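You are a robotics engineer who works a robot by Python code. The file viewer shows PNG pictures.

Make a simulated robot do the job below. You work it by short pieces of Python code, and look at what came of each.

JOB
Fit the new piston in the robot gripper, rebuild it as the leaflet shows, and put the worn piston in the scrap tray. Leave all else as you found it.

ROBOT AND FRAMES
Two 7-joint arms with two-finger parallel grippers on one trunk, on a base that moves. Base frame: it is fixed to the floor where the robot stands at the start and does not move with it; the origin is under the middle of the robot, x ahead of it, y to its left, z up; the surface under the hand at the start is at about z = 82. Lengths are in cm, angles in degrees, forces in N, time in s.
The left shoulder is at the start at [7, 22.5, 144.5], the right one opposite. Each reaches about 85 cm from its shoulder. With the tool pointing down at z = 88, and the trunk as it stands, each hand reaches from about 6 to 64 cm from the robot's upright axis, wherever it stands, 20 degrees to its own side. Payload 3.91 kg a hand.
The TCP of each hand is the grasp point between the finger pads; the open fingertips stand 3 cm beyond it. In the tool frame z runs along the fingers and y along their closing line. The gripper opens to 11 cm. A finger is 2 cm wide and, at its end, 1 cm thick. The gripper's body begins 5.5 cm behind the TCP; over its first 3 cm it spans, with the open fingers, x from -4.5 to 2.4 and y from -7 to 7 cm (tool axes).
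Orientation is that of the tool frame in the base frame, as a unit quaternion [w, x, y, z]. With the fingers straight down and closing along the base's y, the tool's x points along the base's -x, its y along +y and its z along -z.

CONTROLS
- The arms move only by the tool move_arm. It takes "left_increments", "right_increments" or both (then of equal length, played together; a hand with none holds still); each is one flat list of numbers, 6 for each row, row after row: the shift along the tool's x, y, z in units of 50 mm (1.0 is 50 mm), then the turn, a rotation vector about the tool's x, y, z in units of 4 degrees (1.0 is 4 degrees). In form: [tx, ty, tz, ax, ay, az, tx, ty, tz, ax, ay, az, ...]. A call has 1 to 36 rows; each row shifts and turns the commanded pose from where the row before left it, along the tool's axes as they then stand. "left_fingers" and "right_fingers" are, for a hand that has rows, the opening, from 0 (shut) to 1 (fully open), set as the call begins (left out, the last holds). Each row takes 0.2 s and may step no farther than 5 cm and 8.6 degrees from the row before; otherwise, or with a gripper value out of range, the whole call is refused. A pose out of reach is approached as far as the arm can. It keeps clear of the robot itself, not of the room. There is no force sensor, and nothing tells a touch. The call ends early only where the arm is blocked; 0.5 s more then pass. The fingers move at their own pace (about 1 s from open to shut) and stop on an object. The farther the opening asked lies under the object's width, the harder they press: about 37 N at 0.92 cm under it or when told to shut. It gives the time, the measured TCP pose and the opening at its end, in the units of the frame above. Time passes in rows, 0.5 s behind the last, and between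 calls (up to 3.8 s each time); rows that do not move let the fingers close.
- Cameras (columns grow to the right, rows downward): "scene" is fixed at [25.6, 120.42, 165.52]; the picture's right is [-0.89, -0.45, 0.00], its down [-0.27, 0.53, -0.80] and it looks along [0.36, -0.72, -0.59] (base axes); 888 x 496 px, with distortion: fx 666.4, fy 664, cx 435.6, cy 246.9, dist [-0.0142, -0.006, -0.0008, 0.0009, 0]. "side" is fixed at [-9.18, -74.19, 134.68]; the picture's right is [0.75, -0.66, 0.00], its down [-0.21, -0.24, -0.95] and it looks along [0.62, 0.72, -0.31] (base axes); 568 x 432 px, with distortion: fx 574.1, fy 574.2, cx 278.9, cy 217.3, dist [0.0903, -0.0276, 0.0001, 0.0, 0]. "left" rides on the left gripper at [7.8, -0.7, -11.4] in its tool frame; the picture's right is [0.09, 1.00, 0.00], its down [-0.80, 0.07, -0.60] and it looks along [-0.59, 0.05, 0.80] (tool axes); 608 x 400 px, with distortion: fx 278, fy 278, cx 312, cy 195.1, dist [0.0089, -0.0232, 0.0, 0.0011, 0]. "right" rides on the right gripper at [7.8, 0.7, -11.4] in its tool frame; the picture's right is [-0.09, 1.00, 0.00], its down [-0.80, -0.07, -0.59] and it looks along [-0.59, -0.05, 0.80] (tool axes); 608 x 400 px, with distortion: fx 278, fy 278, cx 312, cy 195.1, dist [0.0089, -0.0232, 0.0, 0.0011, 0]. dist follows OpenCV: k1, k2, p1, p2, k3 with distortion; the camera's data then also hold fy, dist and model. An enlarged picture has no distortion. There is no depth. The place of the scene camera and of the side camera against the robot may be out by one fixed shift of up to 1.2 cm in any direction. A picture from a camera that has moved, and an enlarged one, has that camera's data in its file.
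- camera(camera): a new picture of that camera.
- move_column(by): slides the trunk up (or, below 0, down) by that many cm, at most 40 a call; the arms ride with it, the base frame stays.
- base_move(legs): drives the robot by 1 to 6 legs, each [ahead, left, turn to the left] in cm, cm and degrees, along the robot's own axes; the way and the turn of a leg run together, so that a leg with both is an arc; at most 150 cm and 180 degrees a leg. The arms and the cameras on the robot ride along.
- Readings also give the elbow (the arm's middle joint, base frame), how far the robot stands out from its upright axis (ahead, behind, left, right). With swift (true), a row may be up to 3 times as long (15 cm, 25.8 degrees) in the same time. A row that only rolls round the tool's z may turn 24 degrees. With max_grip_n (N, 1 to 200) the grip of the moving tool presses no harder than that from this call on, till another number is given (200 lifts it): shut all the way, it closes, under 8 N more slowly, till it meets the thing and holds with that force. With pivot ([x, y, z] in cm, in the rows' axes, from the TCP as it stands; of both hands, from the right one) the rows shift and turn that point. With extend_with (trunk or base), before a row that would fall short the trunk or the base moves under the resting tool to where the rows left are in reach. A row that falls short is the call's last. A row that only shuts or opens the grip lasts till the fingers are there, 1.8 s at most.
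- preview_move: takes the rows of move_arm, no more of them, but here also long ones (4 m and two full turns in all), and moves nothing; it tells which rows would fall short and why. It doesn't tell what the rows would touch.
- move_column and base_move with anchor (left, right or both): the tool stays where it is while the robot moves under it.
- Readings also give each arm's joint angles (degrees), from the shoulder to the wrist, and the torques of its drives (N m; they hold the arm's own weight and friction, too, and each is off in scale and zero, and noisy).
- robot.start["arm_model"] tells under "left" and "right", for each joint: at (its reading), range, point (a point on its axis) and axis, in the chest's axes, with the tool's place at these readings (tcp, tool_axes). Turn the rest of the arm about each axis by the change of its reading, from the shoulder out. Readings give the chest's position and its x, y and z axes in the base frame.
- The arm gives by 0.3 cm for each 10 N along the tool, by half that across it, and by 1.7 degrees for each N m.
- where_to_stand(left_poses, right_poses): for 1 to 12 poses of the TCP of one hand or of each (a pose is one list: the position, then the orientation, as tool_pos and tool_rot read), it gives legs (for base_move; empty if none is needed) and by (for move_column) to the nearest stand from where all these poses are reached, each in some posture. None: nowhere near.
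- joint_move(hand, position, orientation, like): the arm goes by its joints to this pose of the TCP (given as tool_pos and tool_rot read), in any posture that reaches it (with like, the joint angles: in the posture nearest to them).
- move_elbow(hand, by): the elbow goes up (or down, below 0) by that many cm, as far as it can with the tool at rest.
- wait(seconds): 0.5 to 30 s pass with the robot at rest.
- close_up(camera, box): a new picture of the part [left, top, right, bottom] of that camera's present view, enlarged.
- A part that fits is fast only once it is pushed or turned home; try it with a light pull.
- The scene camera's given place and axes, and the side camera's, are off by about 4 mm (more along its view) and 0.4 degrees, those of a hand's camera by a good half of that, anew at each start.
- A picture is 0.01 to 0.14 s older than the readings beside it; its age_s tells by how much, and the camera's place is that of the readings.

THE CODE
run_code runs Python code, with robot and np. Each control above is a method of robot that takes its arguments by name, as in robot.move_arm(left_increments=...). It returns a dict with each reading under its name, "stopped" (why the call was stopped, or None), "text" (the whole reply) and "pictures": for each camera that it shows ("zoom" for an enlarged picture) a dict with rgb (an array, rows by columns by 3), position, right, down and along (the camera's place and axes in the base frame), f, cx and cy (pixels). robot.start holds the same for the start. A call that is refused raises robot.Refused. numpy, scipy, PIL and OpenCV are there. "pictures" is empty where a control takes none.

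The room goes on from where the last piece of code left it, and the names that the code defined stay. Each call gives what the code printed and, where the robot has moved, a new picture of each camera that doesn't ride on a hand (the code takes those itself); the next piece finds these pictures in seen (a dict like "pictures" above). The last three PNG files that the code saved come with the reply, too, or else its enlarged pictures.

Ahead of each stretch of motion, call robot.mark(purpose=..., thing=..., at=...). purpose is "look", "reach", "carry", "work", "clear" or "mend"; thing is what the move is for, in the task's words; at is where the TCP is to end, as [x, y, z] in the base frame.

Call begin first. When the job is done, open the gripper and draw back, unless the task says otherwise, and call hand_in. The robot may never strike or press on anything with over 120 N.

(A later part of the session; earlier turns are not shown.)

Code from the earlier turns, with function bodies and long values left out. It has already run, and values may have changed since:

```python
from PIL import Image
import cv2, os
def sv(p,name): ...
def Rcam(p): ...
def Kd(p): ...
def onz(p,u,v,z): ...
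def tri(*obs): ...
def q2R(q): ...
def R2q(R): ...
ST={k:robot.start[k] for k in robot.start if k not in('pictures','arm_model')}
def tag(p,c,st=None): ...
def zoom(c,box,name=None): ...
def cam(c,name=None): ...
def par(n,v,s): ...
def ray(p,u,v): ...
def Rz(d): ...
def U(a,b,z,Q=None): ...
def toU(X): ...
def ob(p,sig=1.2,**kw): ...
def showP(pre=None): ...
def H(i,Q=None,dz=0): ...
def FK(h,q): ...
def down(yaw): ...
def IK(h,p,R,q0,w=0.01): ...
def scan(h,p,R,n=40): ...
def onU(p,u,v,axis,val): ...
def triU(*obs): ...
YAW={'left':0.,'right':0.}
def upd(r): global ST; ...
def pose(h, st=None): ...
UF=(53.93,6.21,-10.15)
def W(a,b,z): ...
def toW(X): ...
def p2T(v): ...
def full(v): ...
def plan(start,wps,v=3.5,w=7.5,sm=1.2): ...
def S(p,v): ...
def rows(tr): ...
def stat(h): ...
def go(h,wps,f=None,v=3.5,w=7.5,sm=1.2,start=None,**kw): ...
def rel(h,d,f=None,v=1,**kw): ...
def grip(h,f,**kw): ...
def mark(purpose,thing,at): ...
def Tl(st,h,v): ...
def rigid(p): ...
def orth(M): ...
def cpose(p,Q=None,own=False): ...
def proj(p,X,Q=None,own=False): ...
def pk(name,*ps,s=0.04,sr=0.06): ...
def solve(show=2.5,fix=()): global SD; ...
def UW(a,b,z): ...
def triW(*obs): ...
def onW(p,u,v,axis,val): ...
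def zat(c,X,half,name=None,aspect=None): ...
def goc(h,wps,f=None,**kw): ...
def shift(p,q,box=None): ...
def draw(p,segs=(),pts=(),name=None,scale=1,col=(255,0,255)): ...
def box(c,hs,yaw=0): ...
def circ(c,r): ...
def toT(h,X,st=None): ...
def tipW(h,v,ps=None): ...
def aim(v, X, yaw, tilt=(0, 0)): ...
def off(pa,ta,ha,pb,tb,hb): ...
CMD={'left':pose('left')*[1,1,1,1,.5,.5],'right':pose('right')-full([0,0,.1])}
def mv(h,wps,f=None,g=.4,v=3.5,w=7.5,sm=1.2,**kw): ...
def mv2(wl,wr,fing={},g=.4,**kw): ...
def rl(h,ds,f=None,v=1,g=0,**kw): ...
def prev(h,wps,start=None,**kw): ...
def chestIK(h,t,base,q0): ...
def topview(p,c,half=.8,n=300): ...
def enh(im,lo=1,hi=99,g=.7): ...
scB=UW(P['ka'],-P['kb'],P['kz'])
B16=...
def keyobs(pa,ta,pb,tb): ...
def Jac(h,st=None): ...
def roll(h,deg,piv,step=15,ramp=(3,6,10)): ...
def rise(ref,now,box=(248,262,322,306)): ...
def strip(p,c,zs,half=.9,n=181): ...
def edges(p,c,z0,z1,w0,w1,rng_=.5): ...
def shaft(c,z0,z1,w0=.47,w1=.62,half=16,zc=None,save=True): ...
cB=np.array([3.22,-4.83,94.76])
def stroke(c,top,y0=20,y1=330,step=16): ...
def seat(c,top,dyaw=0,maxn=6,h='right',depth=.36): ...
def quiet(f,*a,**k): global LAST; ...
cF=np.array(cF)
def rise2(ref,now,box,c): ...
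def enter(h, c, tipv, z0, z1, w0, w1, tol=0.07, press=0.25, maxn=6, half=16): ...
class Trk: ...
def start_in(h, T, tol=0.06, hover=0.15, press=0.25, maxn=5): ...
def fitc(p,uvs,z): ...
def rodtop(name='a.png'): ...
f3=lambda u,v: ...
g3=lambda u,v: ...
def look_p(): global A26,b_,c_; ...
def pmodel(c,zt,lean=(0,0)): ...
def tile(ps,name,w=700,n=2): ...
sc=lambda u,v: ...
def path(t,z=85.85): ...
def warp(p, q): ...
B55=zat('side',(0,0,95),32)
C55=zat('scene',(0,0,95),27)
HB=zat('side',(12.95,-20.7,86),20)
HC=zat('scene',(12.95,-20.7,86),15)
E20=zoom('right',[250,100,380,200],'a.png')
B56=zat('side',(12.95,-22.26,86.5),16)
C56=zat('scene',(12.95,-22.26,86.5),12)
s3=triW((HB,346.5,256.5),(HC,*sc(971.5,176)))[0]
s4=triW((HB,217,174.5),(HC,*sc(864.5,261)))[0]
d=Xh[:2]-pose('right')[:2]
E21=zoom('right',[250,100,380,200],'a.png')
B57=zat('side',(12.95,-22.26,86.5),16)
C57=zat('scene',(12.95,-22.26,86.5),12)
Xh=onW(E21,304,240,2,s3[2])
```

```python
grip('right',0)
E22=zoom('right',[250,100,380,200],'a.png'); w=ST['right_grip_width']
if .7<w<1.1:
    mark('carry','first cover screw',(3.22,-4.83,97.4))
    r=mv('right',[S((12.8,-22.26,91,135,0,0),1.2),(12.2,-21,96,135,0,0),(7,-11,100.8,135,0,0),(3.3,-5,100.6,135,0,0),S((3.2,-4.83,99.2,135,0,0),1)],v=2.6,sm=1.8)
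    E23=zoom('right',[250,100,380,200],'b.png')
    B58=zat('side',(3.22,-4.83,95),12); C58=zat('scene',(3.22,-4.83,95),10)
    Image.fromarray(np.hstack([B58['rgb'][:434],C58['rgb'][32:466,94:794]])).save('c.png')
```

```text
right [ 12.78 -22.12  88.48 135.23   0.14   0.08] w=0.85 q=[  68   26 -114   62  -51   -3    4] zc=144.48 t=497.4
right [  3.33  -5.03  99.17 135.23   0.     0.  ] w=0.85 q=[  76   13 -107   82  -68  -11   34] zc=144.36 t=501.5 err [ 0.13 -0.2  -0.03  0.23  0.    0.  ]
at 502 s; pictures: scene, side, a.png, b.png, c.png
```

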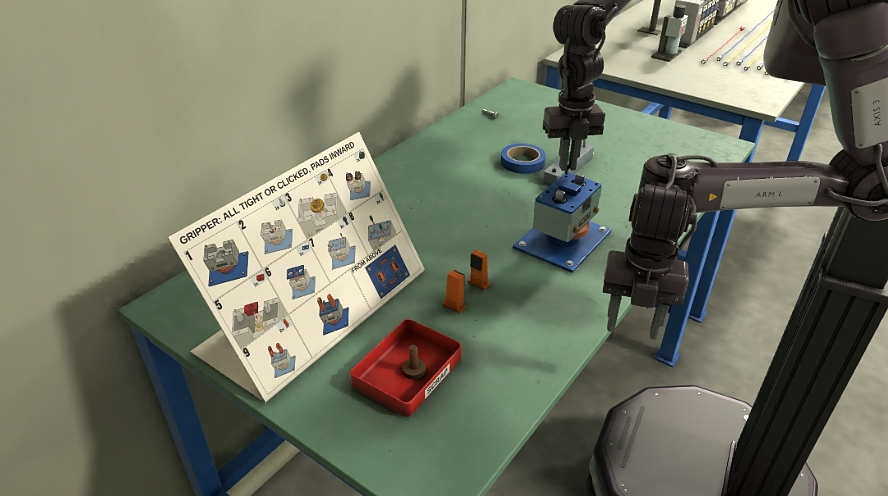

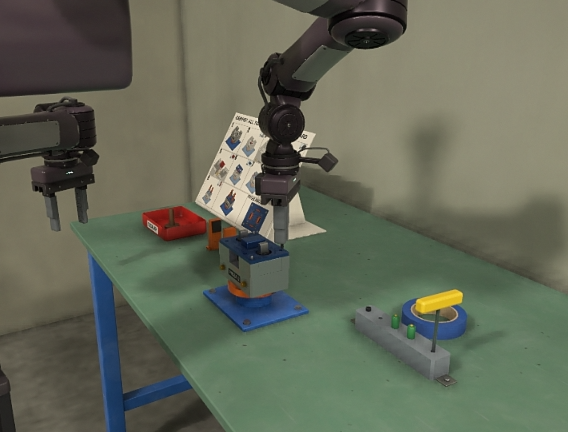

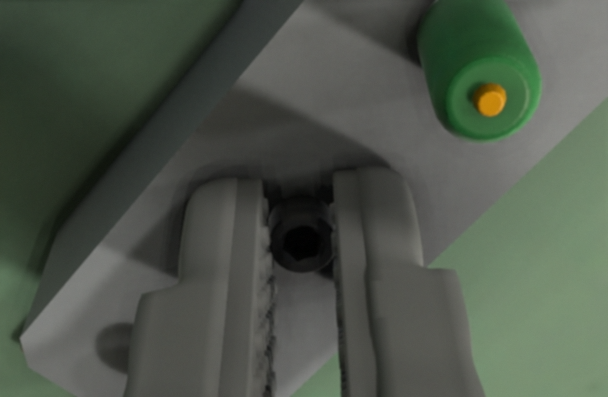

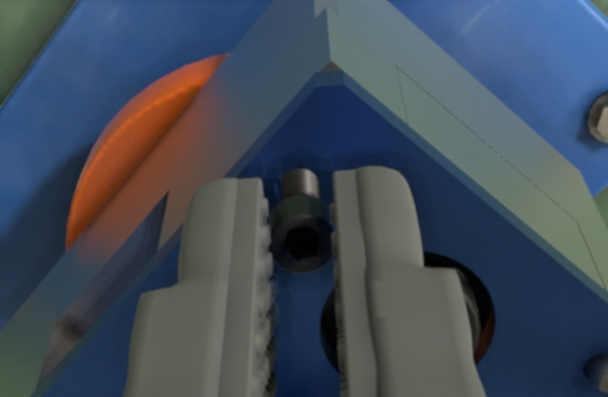

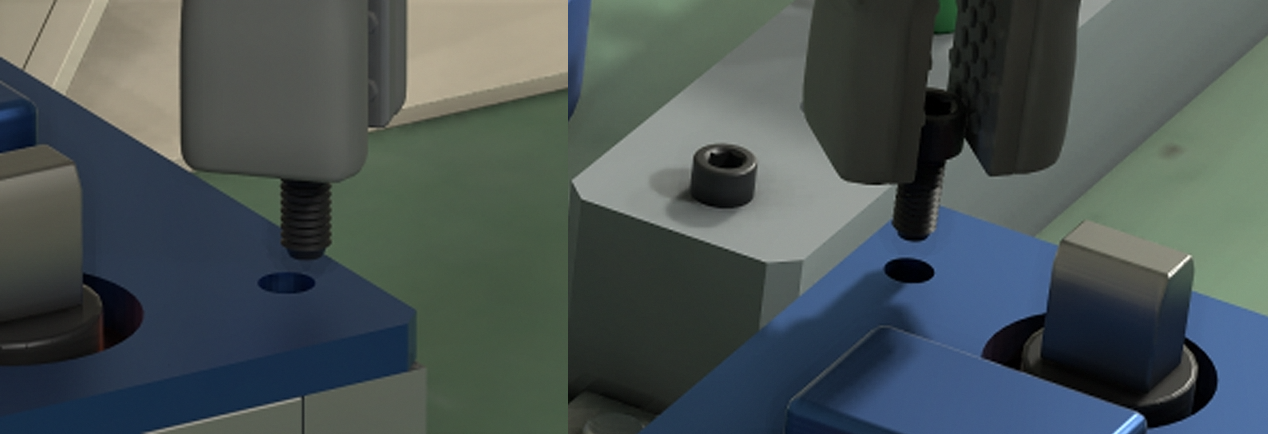

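```python
d=off(B58,(307,252),(286.5,282.5),C58,sc(914,231),sc(909,270.5))
class Tk:
    def __init__(s,X,hs,hc,pb,pc,bb,bc,d0):
        s.X,s.hs,s.hc,s.pb,s.pc,s.bb,s.bc,s.d0=X,hs,hc,pb,pc,bb,bc,np.array(d0,float)
        J=[]
        for p in (pb,pc):
            u0=proj(p,W(*X)); J.append(np.array([proj(p,W(*(np.array(X)+e*.1)))-u0 for e in np.eye(3)]).T*10)
        s.J=np.vstack(J)
    def d(s,save='c.png'):
        b=zat('side',s.X,s.hs); c=zat('scene',s.X,s.hc); s.b,s.c=b,c
        s1,m1=shift(s.pb,b,s.bb); s2,m2=shift(s.pc,c,s.bc)
        m,res,_,_=np.linalg.lstsq(s.J,np.r_[s1,s2],rcond=None); e=np.abs(s.J@m-np.r_[s1,s2]).max()
        if save: Image.fromarray(np.hstack([b['rgb'][:434],c['rgb'][32:466,94:794]])).save(save)
        print('  d',s.d0-m,'match',m1,m2,'res',round(e,1))
        if min(m1,m2)<.6 or e>4: raise RuntimeError('track')
        return s.d0-m
T=Tk((3.22,-4.83,95),12,10,B58,C58,(200,110,385,200),(335,130,470,230),d)
r=rl('right',[S((d[0]*.85,d[1]*.85,d[2]+.22),.25)],sm=1); d=T.d()
```

```text
tip [ 3.38 -5.1  94.61] [0. 0.] hole [ 3.26 -4.83 94.16] [0. 0.] d [-0.12  0.26 -0.45]
right [  3.02  -4.9   99.01 135.23   0.     0.  ] w=0.85 q=[  75   12 -107   82  -68  -11   34] zc=144.36 t=502.4 err [-0.13 -0.22  0.05  0.14  0.    0.  ]
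  d [ 0.03  0.18 -0.27] match 0.88 0.99 res 0.8
at 502 s; pictures: scene, side, c.png
```

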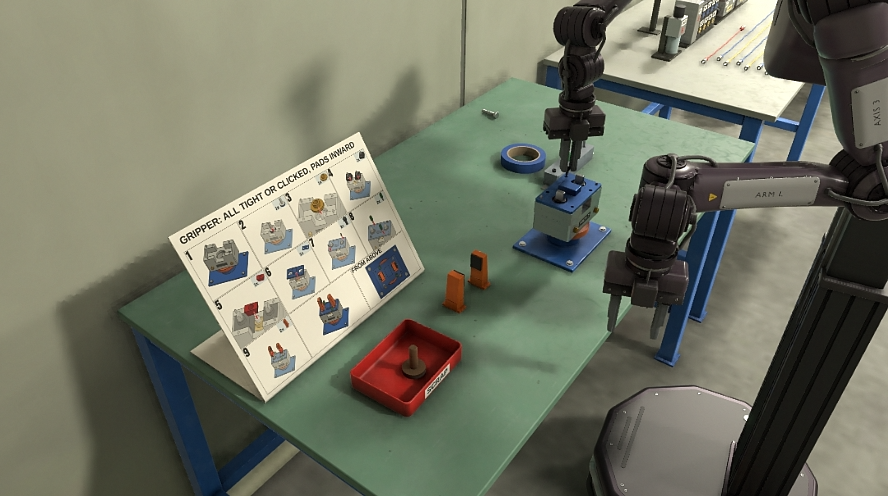

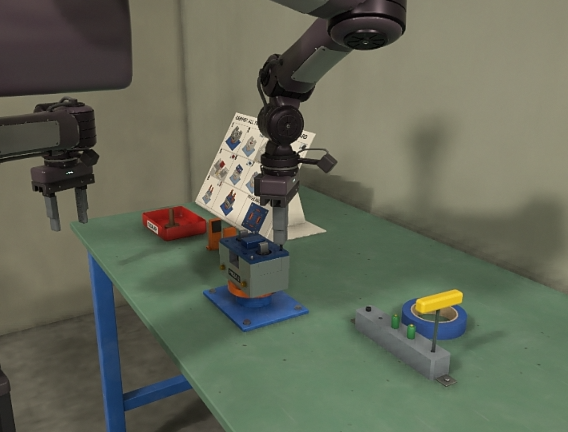

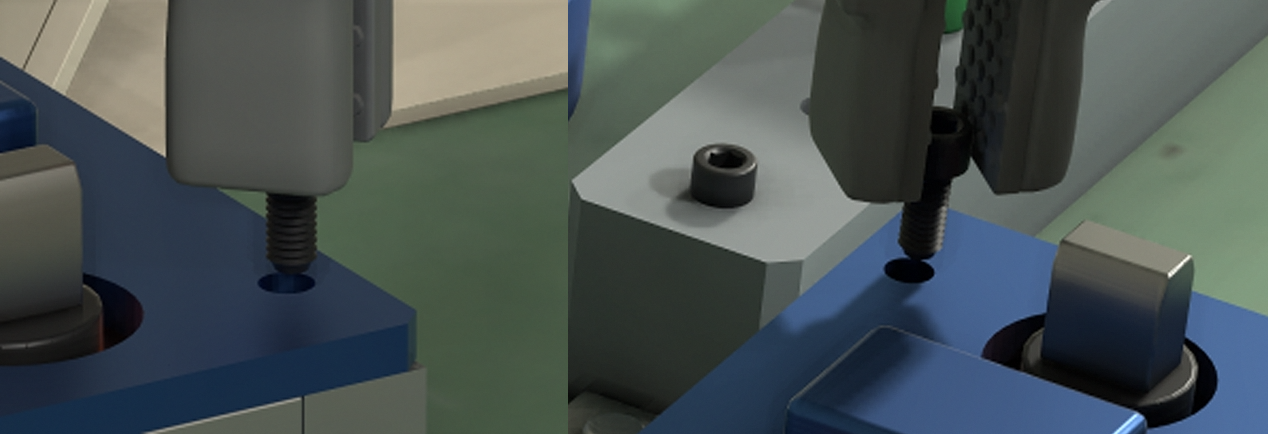

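```python
r=rl('right',[S((d[0],d[1],-.1),.15),S((d[0],d[1],-.5),.2)],sm=1); d=T.d(); print(ST['right_joint torques'])
```

```text
right [  3.26  -4.62  98.38 135.23   0.     0.  ] w=0.85 q=[  75   12 -107   80  -67  -11   33] zc=144.36 t=503.6 err [ 0.09 -0.11 -0.08  0.14  0.    0.  ]
  d [ 0.   -0.06  0.22] match 0.8 0.97 res 0.3
[12.0, -0.39, 5.6, 2.3, 0.03, -0.08, -0.16]
at 504 s; pictures: scene, side, c.png
```

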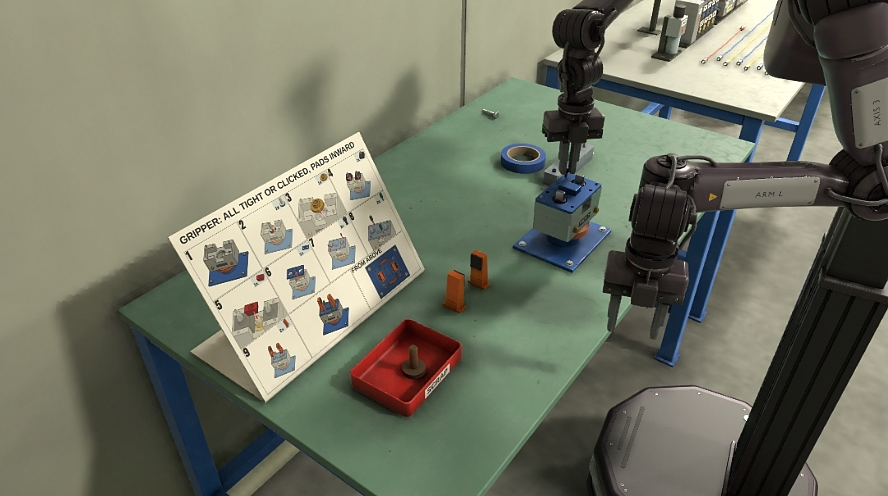

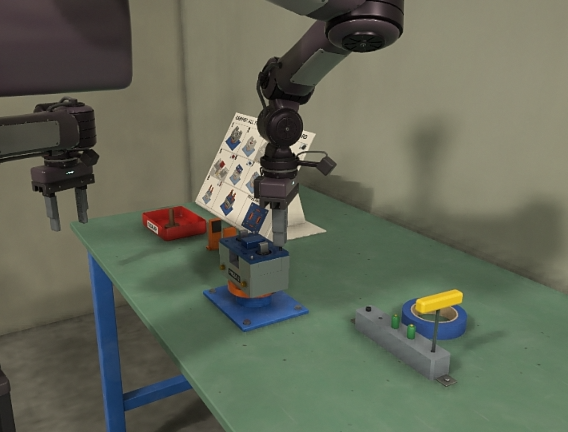

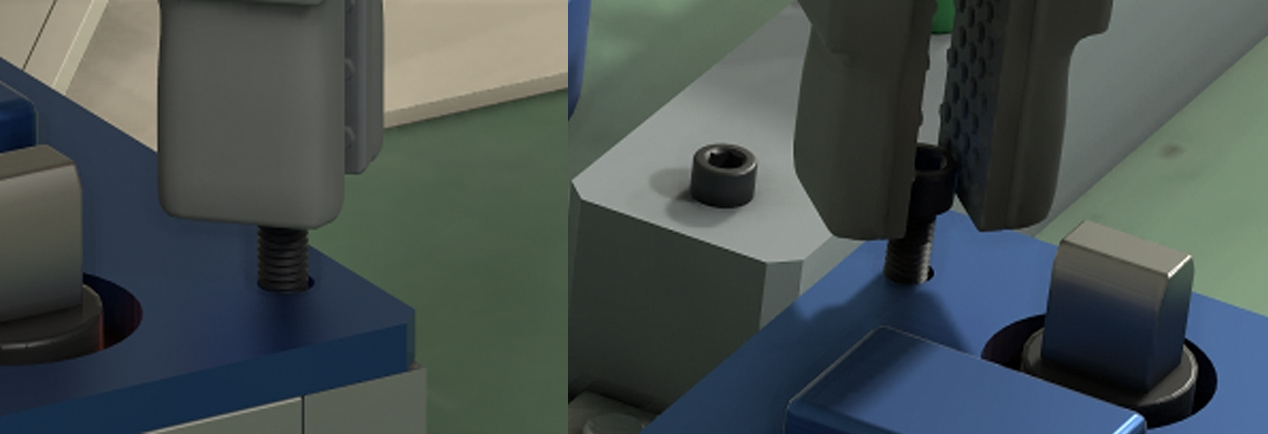

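```python
r=rl('right',[S((-.03,-.1,-.15),.15),S((-.03,-.1,-.9),.3)],sm=1); print(ST['right_joint torques'])
try: d=T.d()
except Exception as e: print(e)
E24=zoom('right',[250,100,380,200],'b.png')
```

```text
right [  3.1   -4.8   97.73 135.23  -0.11   0.03] w=0.85 q=[  74   11 -108   79  -67  -12   33] zc=144.37 t=504.8 err [-0.04 -0.19  0.17  0.14 -0.11  0.03]
[10.44, -1.9, 5.43, 1.49, 0.55, 0.05, -0.11]
  d [-2.42 -3.7   2.45] match 0.56 0.79 res 22.8
track
at 505 s; pictures: scene, side, c.png, b.png
```

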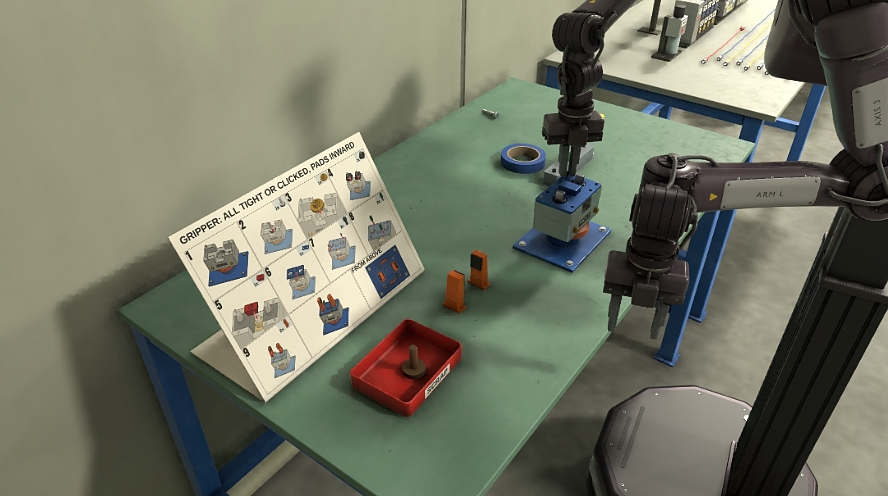

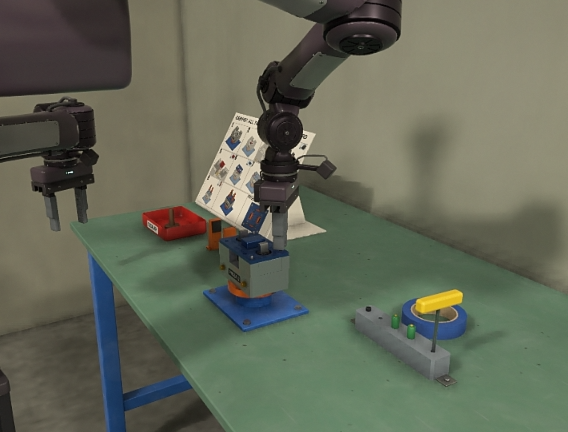

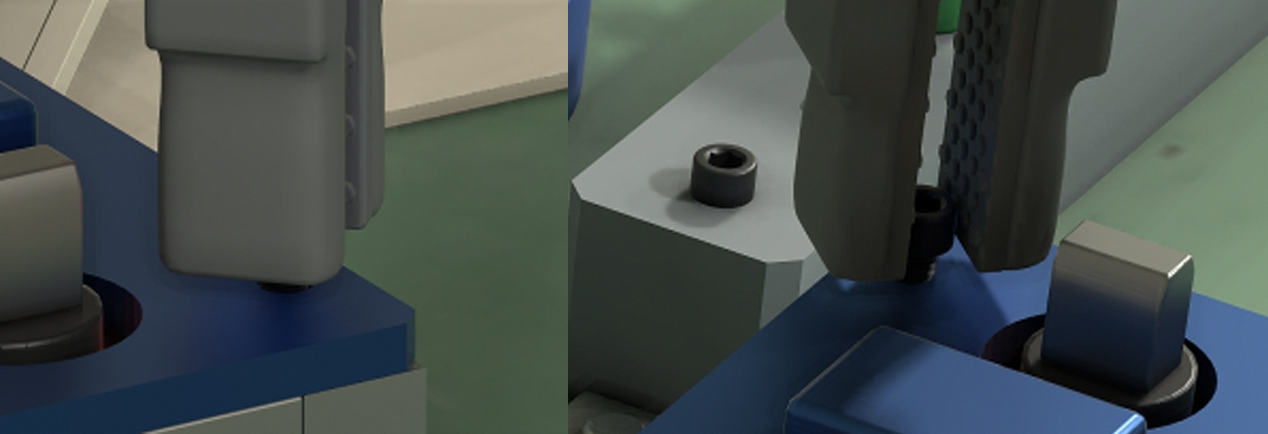

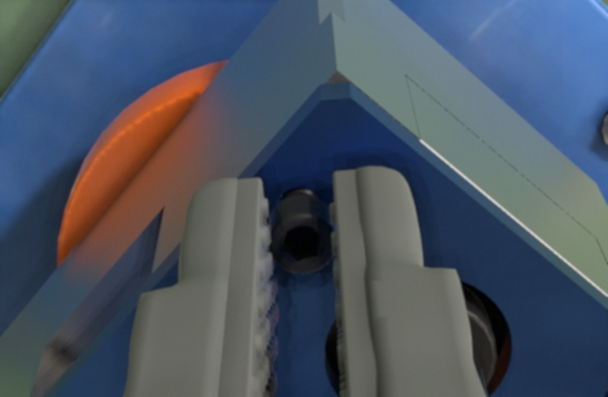

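```python
hv=toT('right',onW(E24,302,243,2,95.3)); print(hv)
pv=np.array([hv[0],hv[1],3.0])
print(robot.preview_move(right_increments=[float(v) for x in [20]*6+[-20]*16 for v in (0,0,0,0,0,x/4)])['text'])
mark('work','first cover screw',(3.22,-4.83,97.6))
r=roll('right',-115,pv,step=15)
E25=zoom('right',[250,100,380,200],'b.png')
B59=zat('side',(3.22,-4.83,95),12); C59=zat('scene',(3.22,-4.83,95),10)
Image.fromarray(np.hstack([B59['rgb'][:434],C59['rgb'][32:466,94:794]])).save('c.png')
Image.fromarray(cv2.resize(np.hstack([enh(x['rgb'][180:300,240:360]) for x in (E22,E24,E25)]),None,fx=3.5,fy=3.5,interpolation=cv2.INTER_CUBIC)).save('a.png')
```

```text
[ 0.14 -0.01  2.43]
every row is in reach
right [ 3.33 -4.75 97.65 20.25  0.05  0.25] w=0.84 q=[ 62  14 -90  76 -76 -24 139] zc=144.46 t=507.3 err [-0.05 -0.11  0.09  0.16  0.05  0.25] tau [10.79, -1.45, 5.37, 3.27, 0.13, -0.16, -0.1] tip [ 3.19 -4.8  94.65]
at 507 s; pictures: scene, side, b.png, c.png, a.png
```

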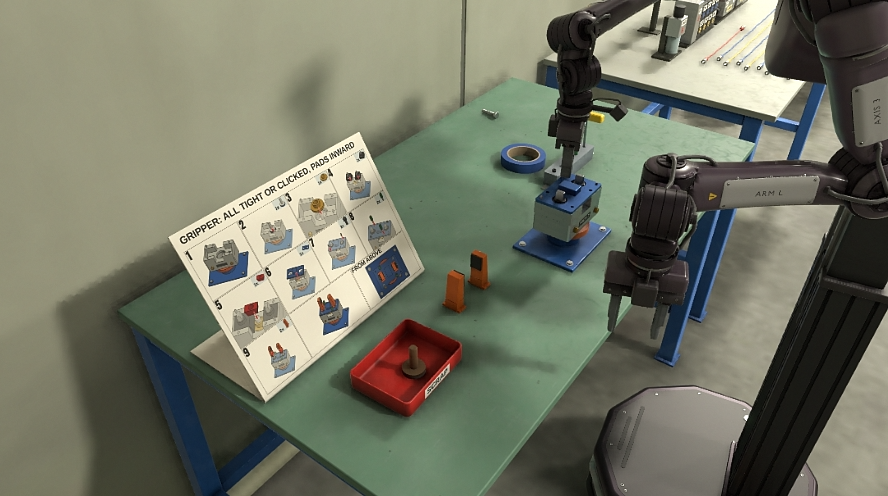

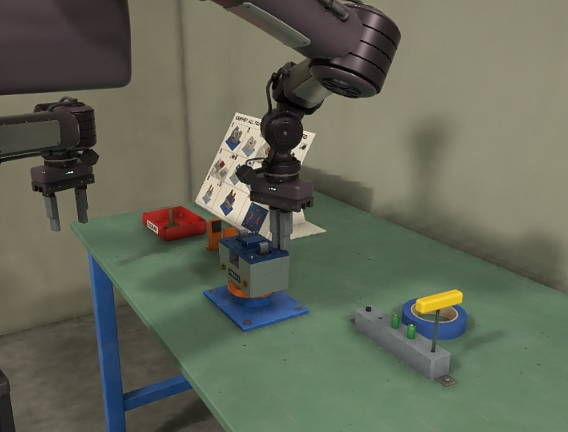

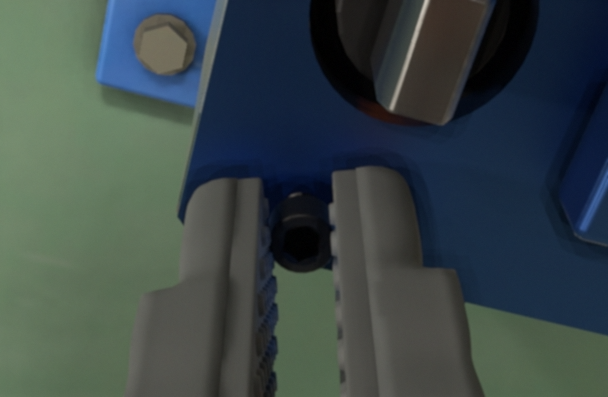

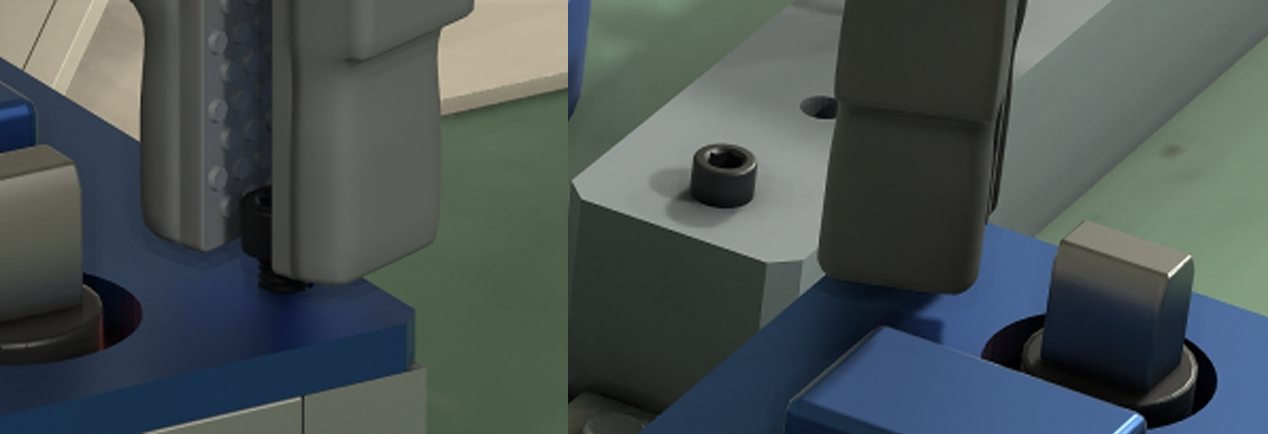

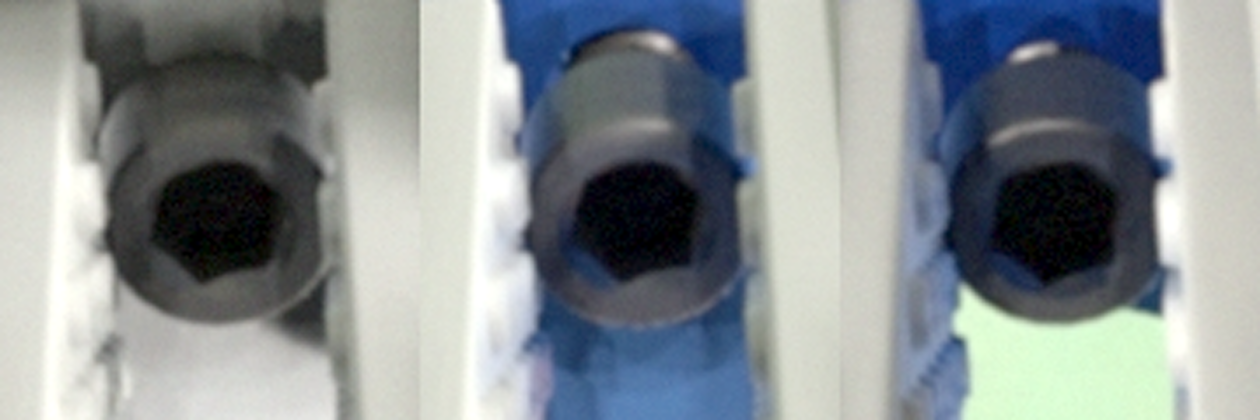

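```python
def hexpic(name=None):
    e=zoom('right',[250,100,380,200]); return e
grip('right',1.75)
Bs0=zat('side',(3.22,-4.83,95),12); Es0=hexpic()
r=roll('right',325,np.array([.05,0,3.]),step=22,ramp=(8,15))
Es1=hexpic(); print(toT('right',(3.22,-4.83,95.2)))
Image.fromarray(Bs0['rgb']).save('a.png'); Image.fromarray(np.hstack([enh(Es0['rgb']),enh(Es1['rgb'])])).save('b.png')
```

```text
right [ 3.28 -4.8  97.42 20.13  0.05  0.25] w=1.77 q=[ 62  14 -90  76 -76 -24 139] zc=144.44 t=508.4
right [  3.26  -4.92  97.48 345.08   0.13   0.45] w=1.77 q=[  93    0 -137   84  -43    7 -159] zc=144.42 t=512.3 err [-0.12 -0.25 -0.08 -0.01  0.13  0.45] tau [12.59, -0.09, 4.58, -0.37, 0.07, 0.06, -0.14] tip [ 3.19 -4.9  94.48]
[0.04 0.08 2.28]
at 512 s; pictures: scene, side, a.png, b.png
```

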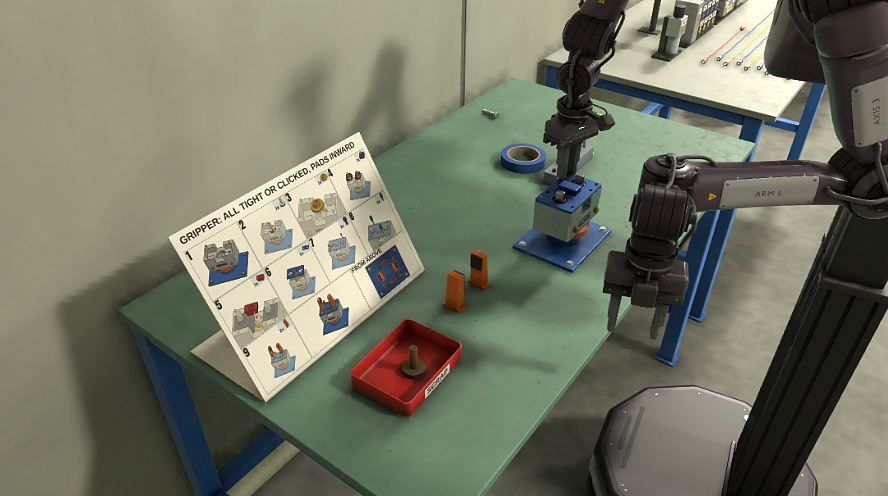

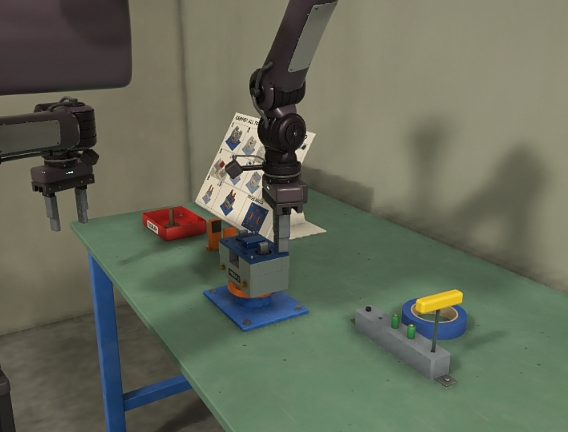

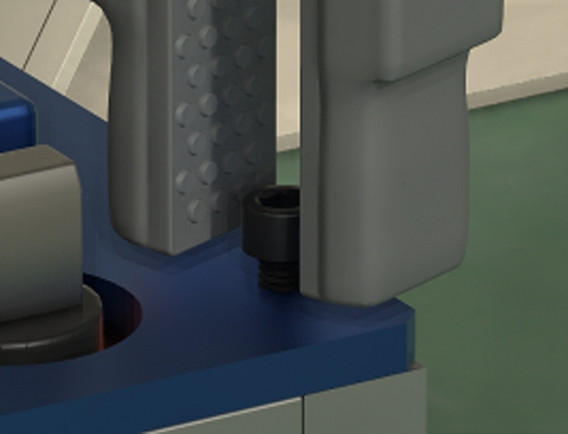

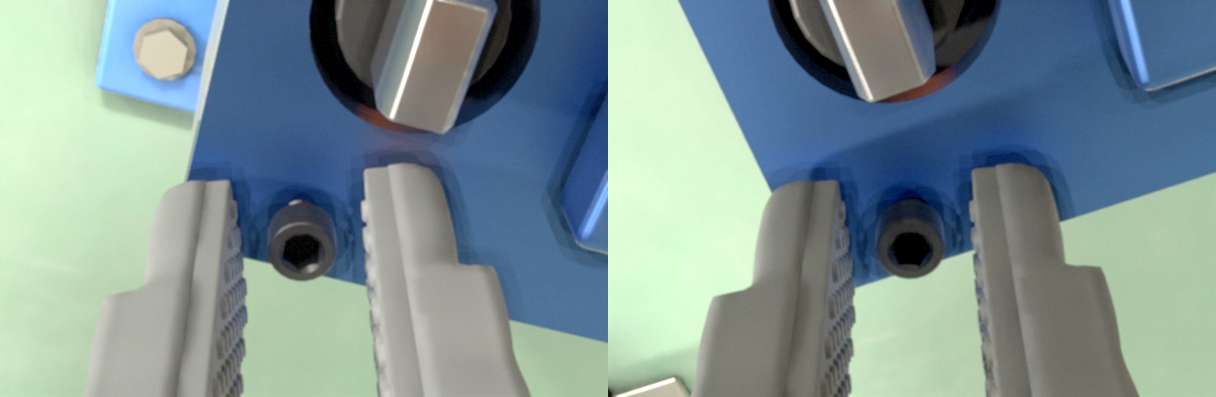

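```python
def roll2(h,deg,piv,dz=0,dxy=(0,0),step=15,ramp=(3,6,10),f=None,lead=0):
    n=abs(deg); s=[0]*lead
    for x in ramp:
        if sum(s)+x<=n*.5: s.append(x)
    e=[x for x in (8,4) if sum(s)+12<=n]; rest=n-sum(s)-sum(e); k=int(np.ceil(rest/step)) if rest>0 else 0
    s=s+[rest/k]*k+e if k else s+e
    tip=tipW(h,piv,CMD[h]); tgt=aim(piv,tip+[0,0,dz],CMD[h][3]+deg,CMD[h][4:]); YAW[h]=tgt[3]+UF[2]
    a={h+'_increments':[float(v) for x in s for v in (0,0,-dz/5*x/n,0,0,-np.sign(deg)*x/4)]}
    if f is not None: a[h+'_fingers']=float(f/11)
    r=upd(robot.move_arm(**a,pivot=[float(x) for x in piv])); CMD[h]=tgt
    if r['stopped']: print('STOPPED',r['text']); CMD[h]=pose(h)
    print(stat(h),'err',pose(h)-tgt,'tau',ST[h+'_joint torques'],'tip',tipW(h,piv)); return r
pv=np.array([.05,0,3.])
grip('right',0); Es2=hexpic()
r=roll2('right',-325,pv,dz=-.09,step=18,ramp=(5,10))
Es3=hexpic(); grip('right',1.75)
Bs1=zat('side',(3.22,-4.83,95),12); Es4=hexpic()
hb=(238,180,298,266)
print(shift(Bs0,Bs1,hb))
Image.fromarray(np.hstack([Bs0['rgb'],Bs1['rgb']])).save('a.png')
Image.fromarray(cv2.resize(np.hstack([enh(x['rgb'][185:305,240:360]) for x in (Es2,Es3,Es4)]),None,fx=3.5,fy=3.5,interpolation=cv2.INTER_CUBIC)).save('b.png')
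```

```text
right [  3.24  -4.75  97.54 345.19   0.13   0.45] w=0.86 q=[  93    0 -137   84  -43    8 -159] zc=144.42 t=513.0
right [ 3.32 -4.69 97.41 19.91 -0.23  0.41] w=0.85 q=[ 63  14 -92  76 -75 -23 140] zc=144.4 t=517.6 err [-0.06 -0.05 -0.06 -0.18 -0.23  0.41] tau [13.41, -0.84, 7.05, 3.12, 0.32, -0.14, -0.18] tip [ 3.25 -4.72 94.41]
right [ 3.23 -4.7  97.72 19.91  0.14 -0.08] w=1.76 q=[ 63  14 -92  77 -75 -23 140] zc=144.41 t=518.5
(array([-0.85,  7.18]), 0.97)
at 519 s; pictures: scene, side, a.png, b.png
```

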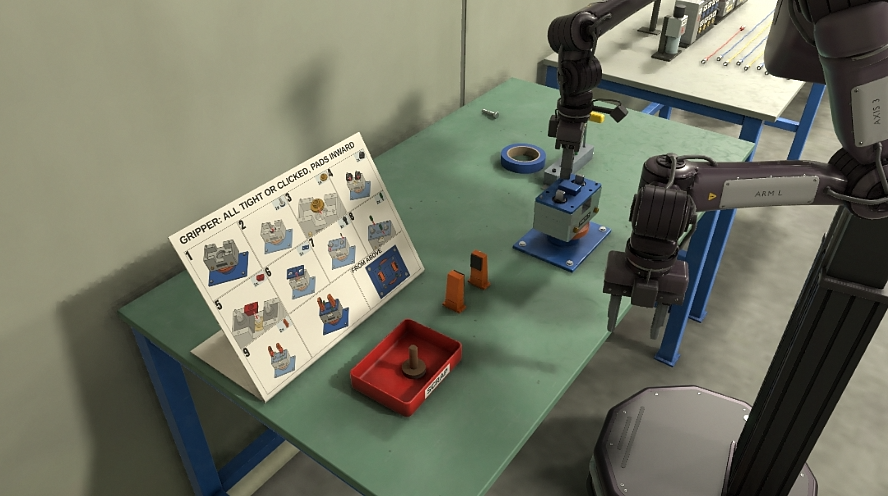

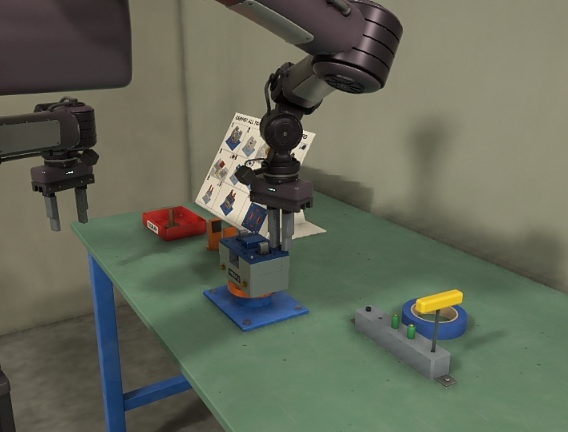

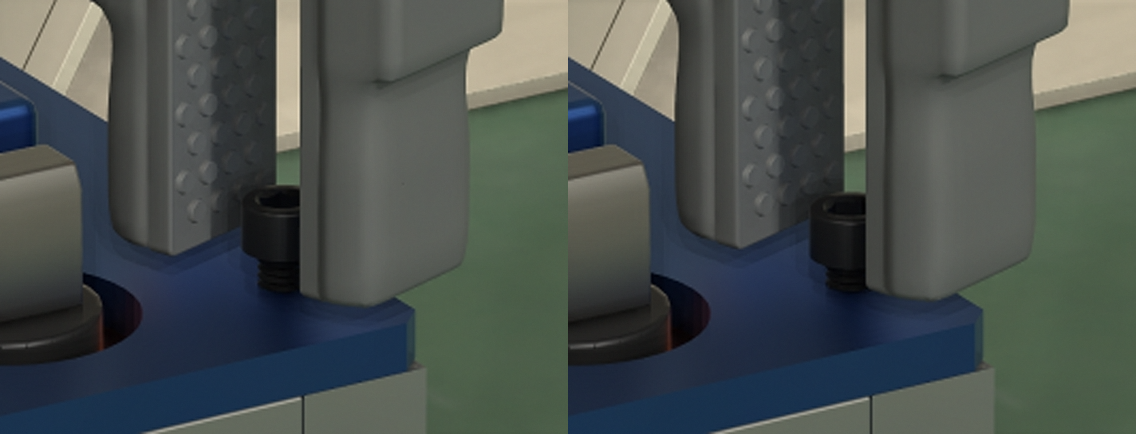

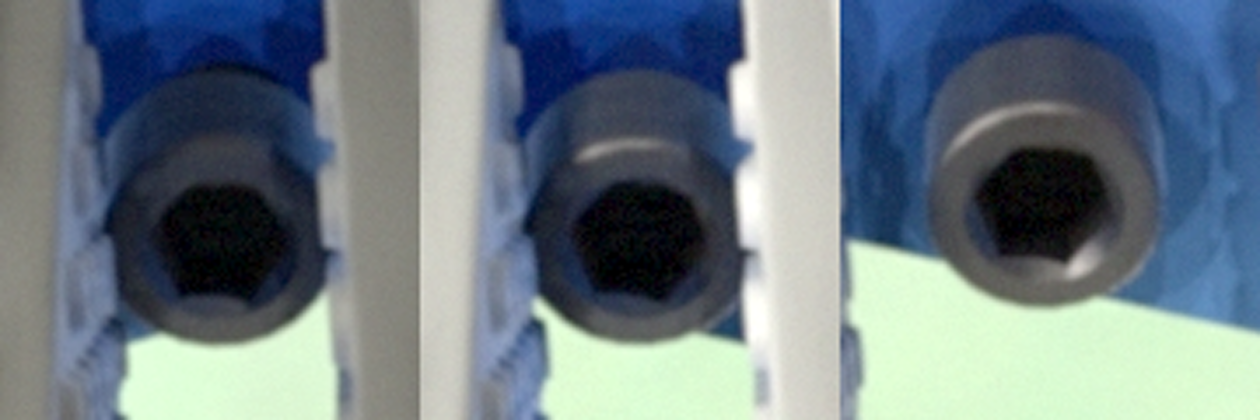

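```python
def hand_stroke(c,ref,hb,X,hs,deg=325,y1=20,dzb=.07):
    quiet(roll2,'right',y1+deg-CMD['right'][3],pv,dz=dzb,step=22,ramp=(8,15))
    t=toT('right',(c[0],c[1],94.9))
    if abs(t[1])>.3 or abs(t[0])>.35: print('off',t); return None
    quiet(grip,'right',0); w=ST['right_grip_width']
    if not .7<w<1.05: print('w',w); return None
    quiet(roll2,'right',-deg,pv,dz=-.09,step=18,ramp=(5,10)); tau=ST['right_joint torques'][6]; e=pose('right')-CMD['right']
    quiet(grip,'right',1.75)
    b=zat('side',X,hs); s,m=shift(ref,b,hb); up=proj(b,W(c[0],c[1],95))-proj(b,W(c[0],c[1],96))
    print('t',t,'w',w,'tau',tau,'err',e,'sank',round(s[1]/up[1],3),'dx',round(s[0],1),m,'z',pose('right')[2].round(2)); return b
for i in range(3):
    b=hand_stroke((3.22,-4.83),Bs0,(238,180,298,250),(3.22,-4.83,95),12)
    if b is None: break
Image.fromarray(np.hstack([Bs0['rgb'],b['rgb']])).save('a.png'); Es5=hexpic(); Image.fromarray(enh(Es5['rgb'])).save('b.png')
```

```text
t [ 0.05 -0.2   2.66] w 0.79 tau -0.19 err [ 0.03 -0.07 -0.19 -0.21  0.28 -0.16] sank 0.182 dx 0.7 0.95 z 97.59
t [ 0.15 -0.    2.77] w 0.89 tau -0.1 err [-0.12 -0.02 -0.01 -0.09  0.    0.  ] sank 0.269 dx -1.7 0.96 z 97.49
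t [ 0.03 -0.16  2.7 ] w 0.77 tau -0.11 err [-0.15 -0.2   0.16 -0.33 -0.04  0.58] sank 0.364 dx 0.2 0.96 z 97.49
at 550 s; pictures: scene, side, a.png, b.png
```

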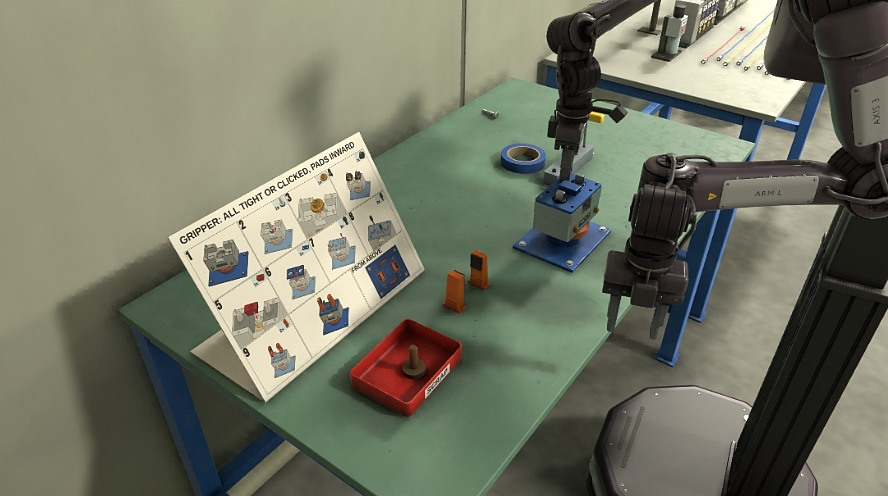

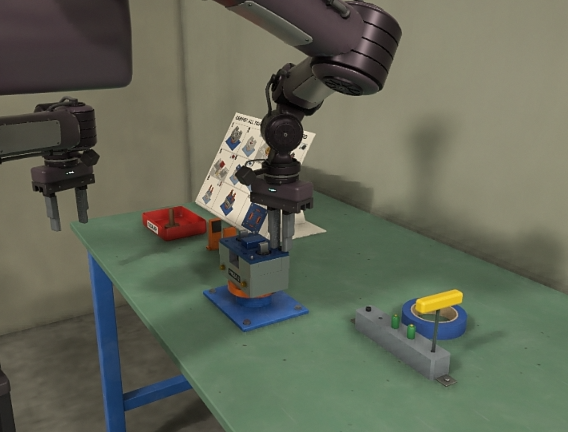

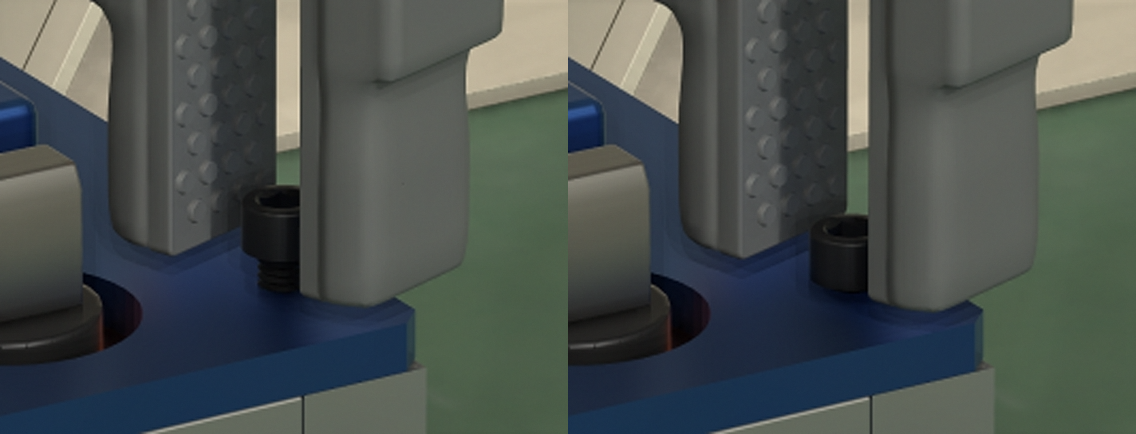

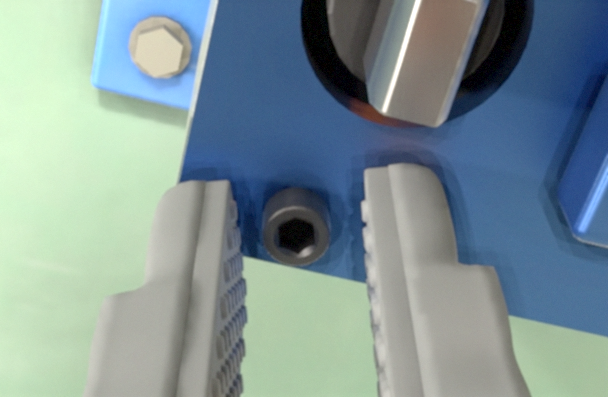

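```python
quiet(roll2,'right',345-CMD['right'][3],pv,dz=.04,step=22,ramp=(8,15)); print(toT('right',(3.22,-4.83,94.9)))
grip('right',0); assert .7<ST['right_grip_width']<1.05
roll2('right',-210,pv,dz=-.06,step=18,ramp=(5,10))
grip('right',2.0); EB_hex=hexpic(); EB_pose=pose('right')
mark('reach','second cover screw',(12.95,-19.0,88.5))
r=mv('right',[S((3.3,-4.85,99.3,135,0,0),1.5),(6,-9,100,135,0,0),(12.7,-18.6,95,135,0,0),S((12.8,-19.05,90.0,135,0,0),2.2)],v=3.2,sm=1.4)
E26=zoom('right',[250,100,380,200],'a.png')
nb=zat('side',scB+[0,0,.5],16); nc=zat('scene',scB+[0,0,.5],16); print(rise(B16,nb,(246,255,322,285)))
Image.fromarray(np.hstack([B16['rgb'],nb['rgb']])).save('b.png')
```

```text
[ 0.14 -0.19  2.78]
right [  3.29  -4.72  97.57 344.86   0.02   0.46] w=0.86 q=[  92    1 -135   84  -45    6 -160] zc=144.56 t=555.0
right [  3.04  -4.87  97.49 134.61   0.03   0.11] w=0.85 q=[ 64  14 -93  77 -74 -22  26] zc=144.51 t=558.3 err [-0.26 -0.25  0.1  -0.39  0.03  0.11] tau [11.68, -0.5, 5.99, 3.7, -0.31, -0.11, -0.1] tip [ 3.07 -4.91 94.49]
right [  3.1   -4.84  97.57 134.46   0.14   0.07] w=2.05 q=[ 64  14 -93  77 -75 -22  26] zc=144.51 t=559.1
right [ 12.66 -19.11  89.89 134.46   0.14   0.07] w=2.05 q=[  65   25 -104   61  -57   -8    3] zc=144.36 t=561.9 err [-0.14 -0.06 -0.11 -0.54  0.14  0.07]
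(np.float64(0.048), np.float64(0.0), 0.98)
at 562 s; pictures: scene, side, a.png, b.png
```

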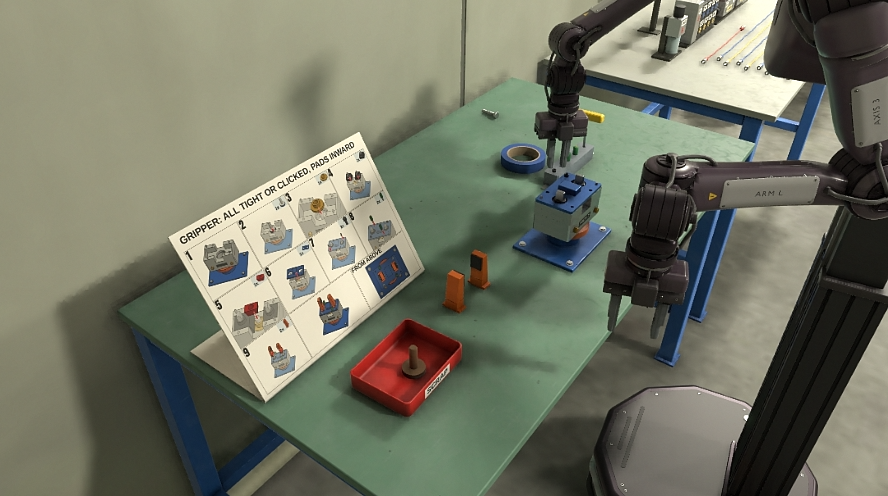

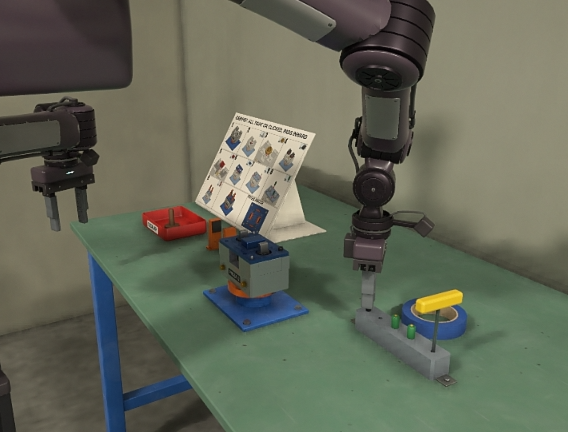

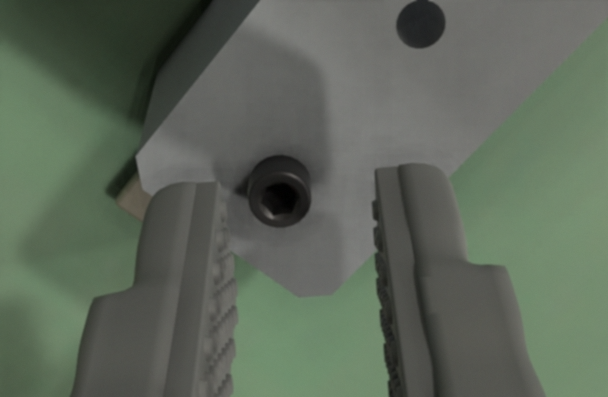

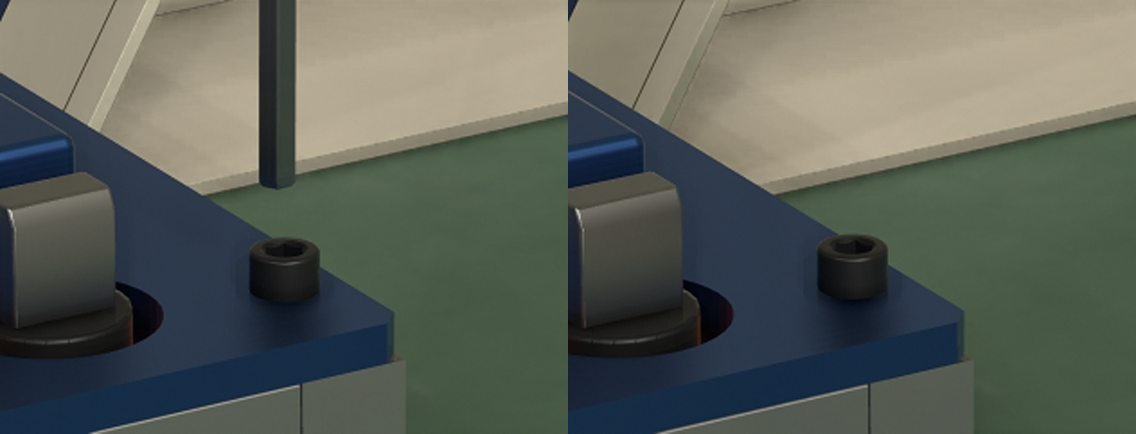

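```python
Xh=onW(E26,280,198,2,86.03); print(Xh,toT('right',Xh)); d=Xh[:2]-pose('right')[:2]; print(d)
r=rl('right',[(d[0]*.9,d[1]*.9,-.5),(d[0]*.9,d[1]*.9,88.62-CMD['right'][2])],v=.6,sm=1)
E27=zoom('right',[250,100,380,200]); t=toT('right',s4); print(t)
assert abs(t[0])<.4 and abs(t[1])<.35
grip('right',0)
E28=zoom('right',[250,100,380,200]); w=ST['right_grip_width']
if .7<w<1.1:
    mark('carry','second cover screw',(-3.27,4.77,97.6))
    r=mv('right',[S((12.9,-19.0,91,135,0,0),1.2),(11.8,-17.5,96,135,0,0),(6,-9,101.6,135,0,0),(-2.8,4.2,101.6,135,0,0),S((-3.25,4.85,100.6,135,0,0),1.3),S((-3.25,4.85,99.2,135,0,0),1)],v=2.6,sm=1.8)
    E29=zoom('right',[250,100,380,200])
    B60=zat('side',(-3.27,4.77,95),12); C60=zat('scene',(-3.27,4.77,95),10)
    Image.fromarray(np.hstack([B60['rgb'][:434],C60['rgb'][32:466,94:794]])).save('c.png')
    tile([E27,E28,E29,EB_hex],'a.png',w=608)
```

```text
[ 12.96 -18.96  86.03] [ 0.12 -0.32  3.86]
[0.31 0.15]
right [ 12.98 -19.09  88.76 134.46   0.07   0.22] w=2.05 q=[  64   23 -105   57  -56   -7    1] zc=144.36 t=563.0 err [-0.04 -0.16  0.14 -0.33  0.01  0.19]
[-0.08 -0.05  2.74]
right [ 13.02 -19.1   88.78 134.46   0.07   0.22] w=0.86 q=[  64   22 -105   57  -56   -7    1] zc=144.36 t=564.0
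right [ -3.24   4.89  99.45 135.12   0.07   0.22] w=0.85 q=[  74   -5 -107   74  -70  -11   44] zc=144.5 t=568.1 err [0.01 0.04 0.25 0.12 0.07 0.22]
at 568 s; pictures: scene, side, c.png, a.png
```

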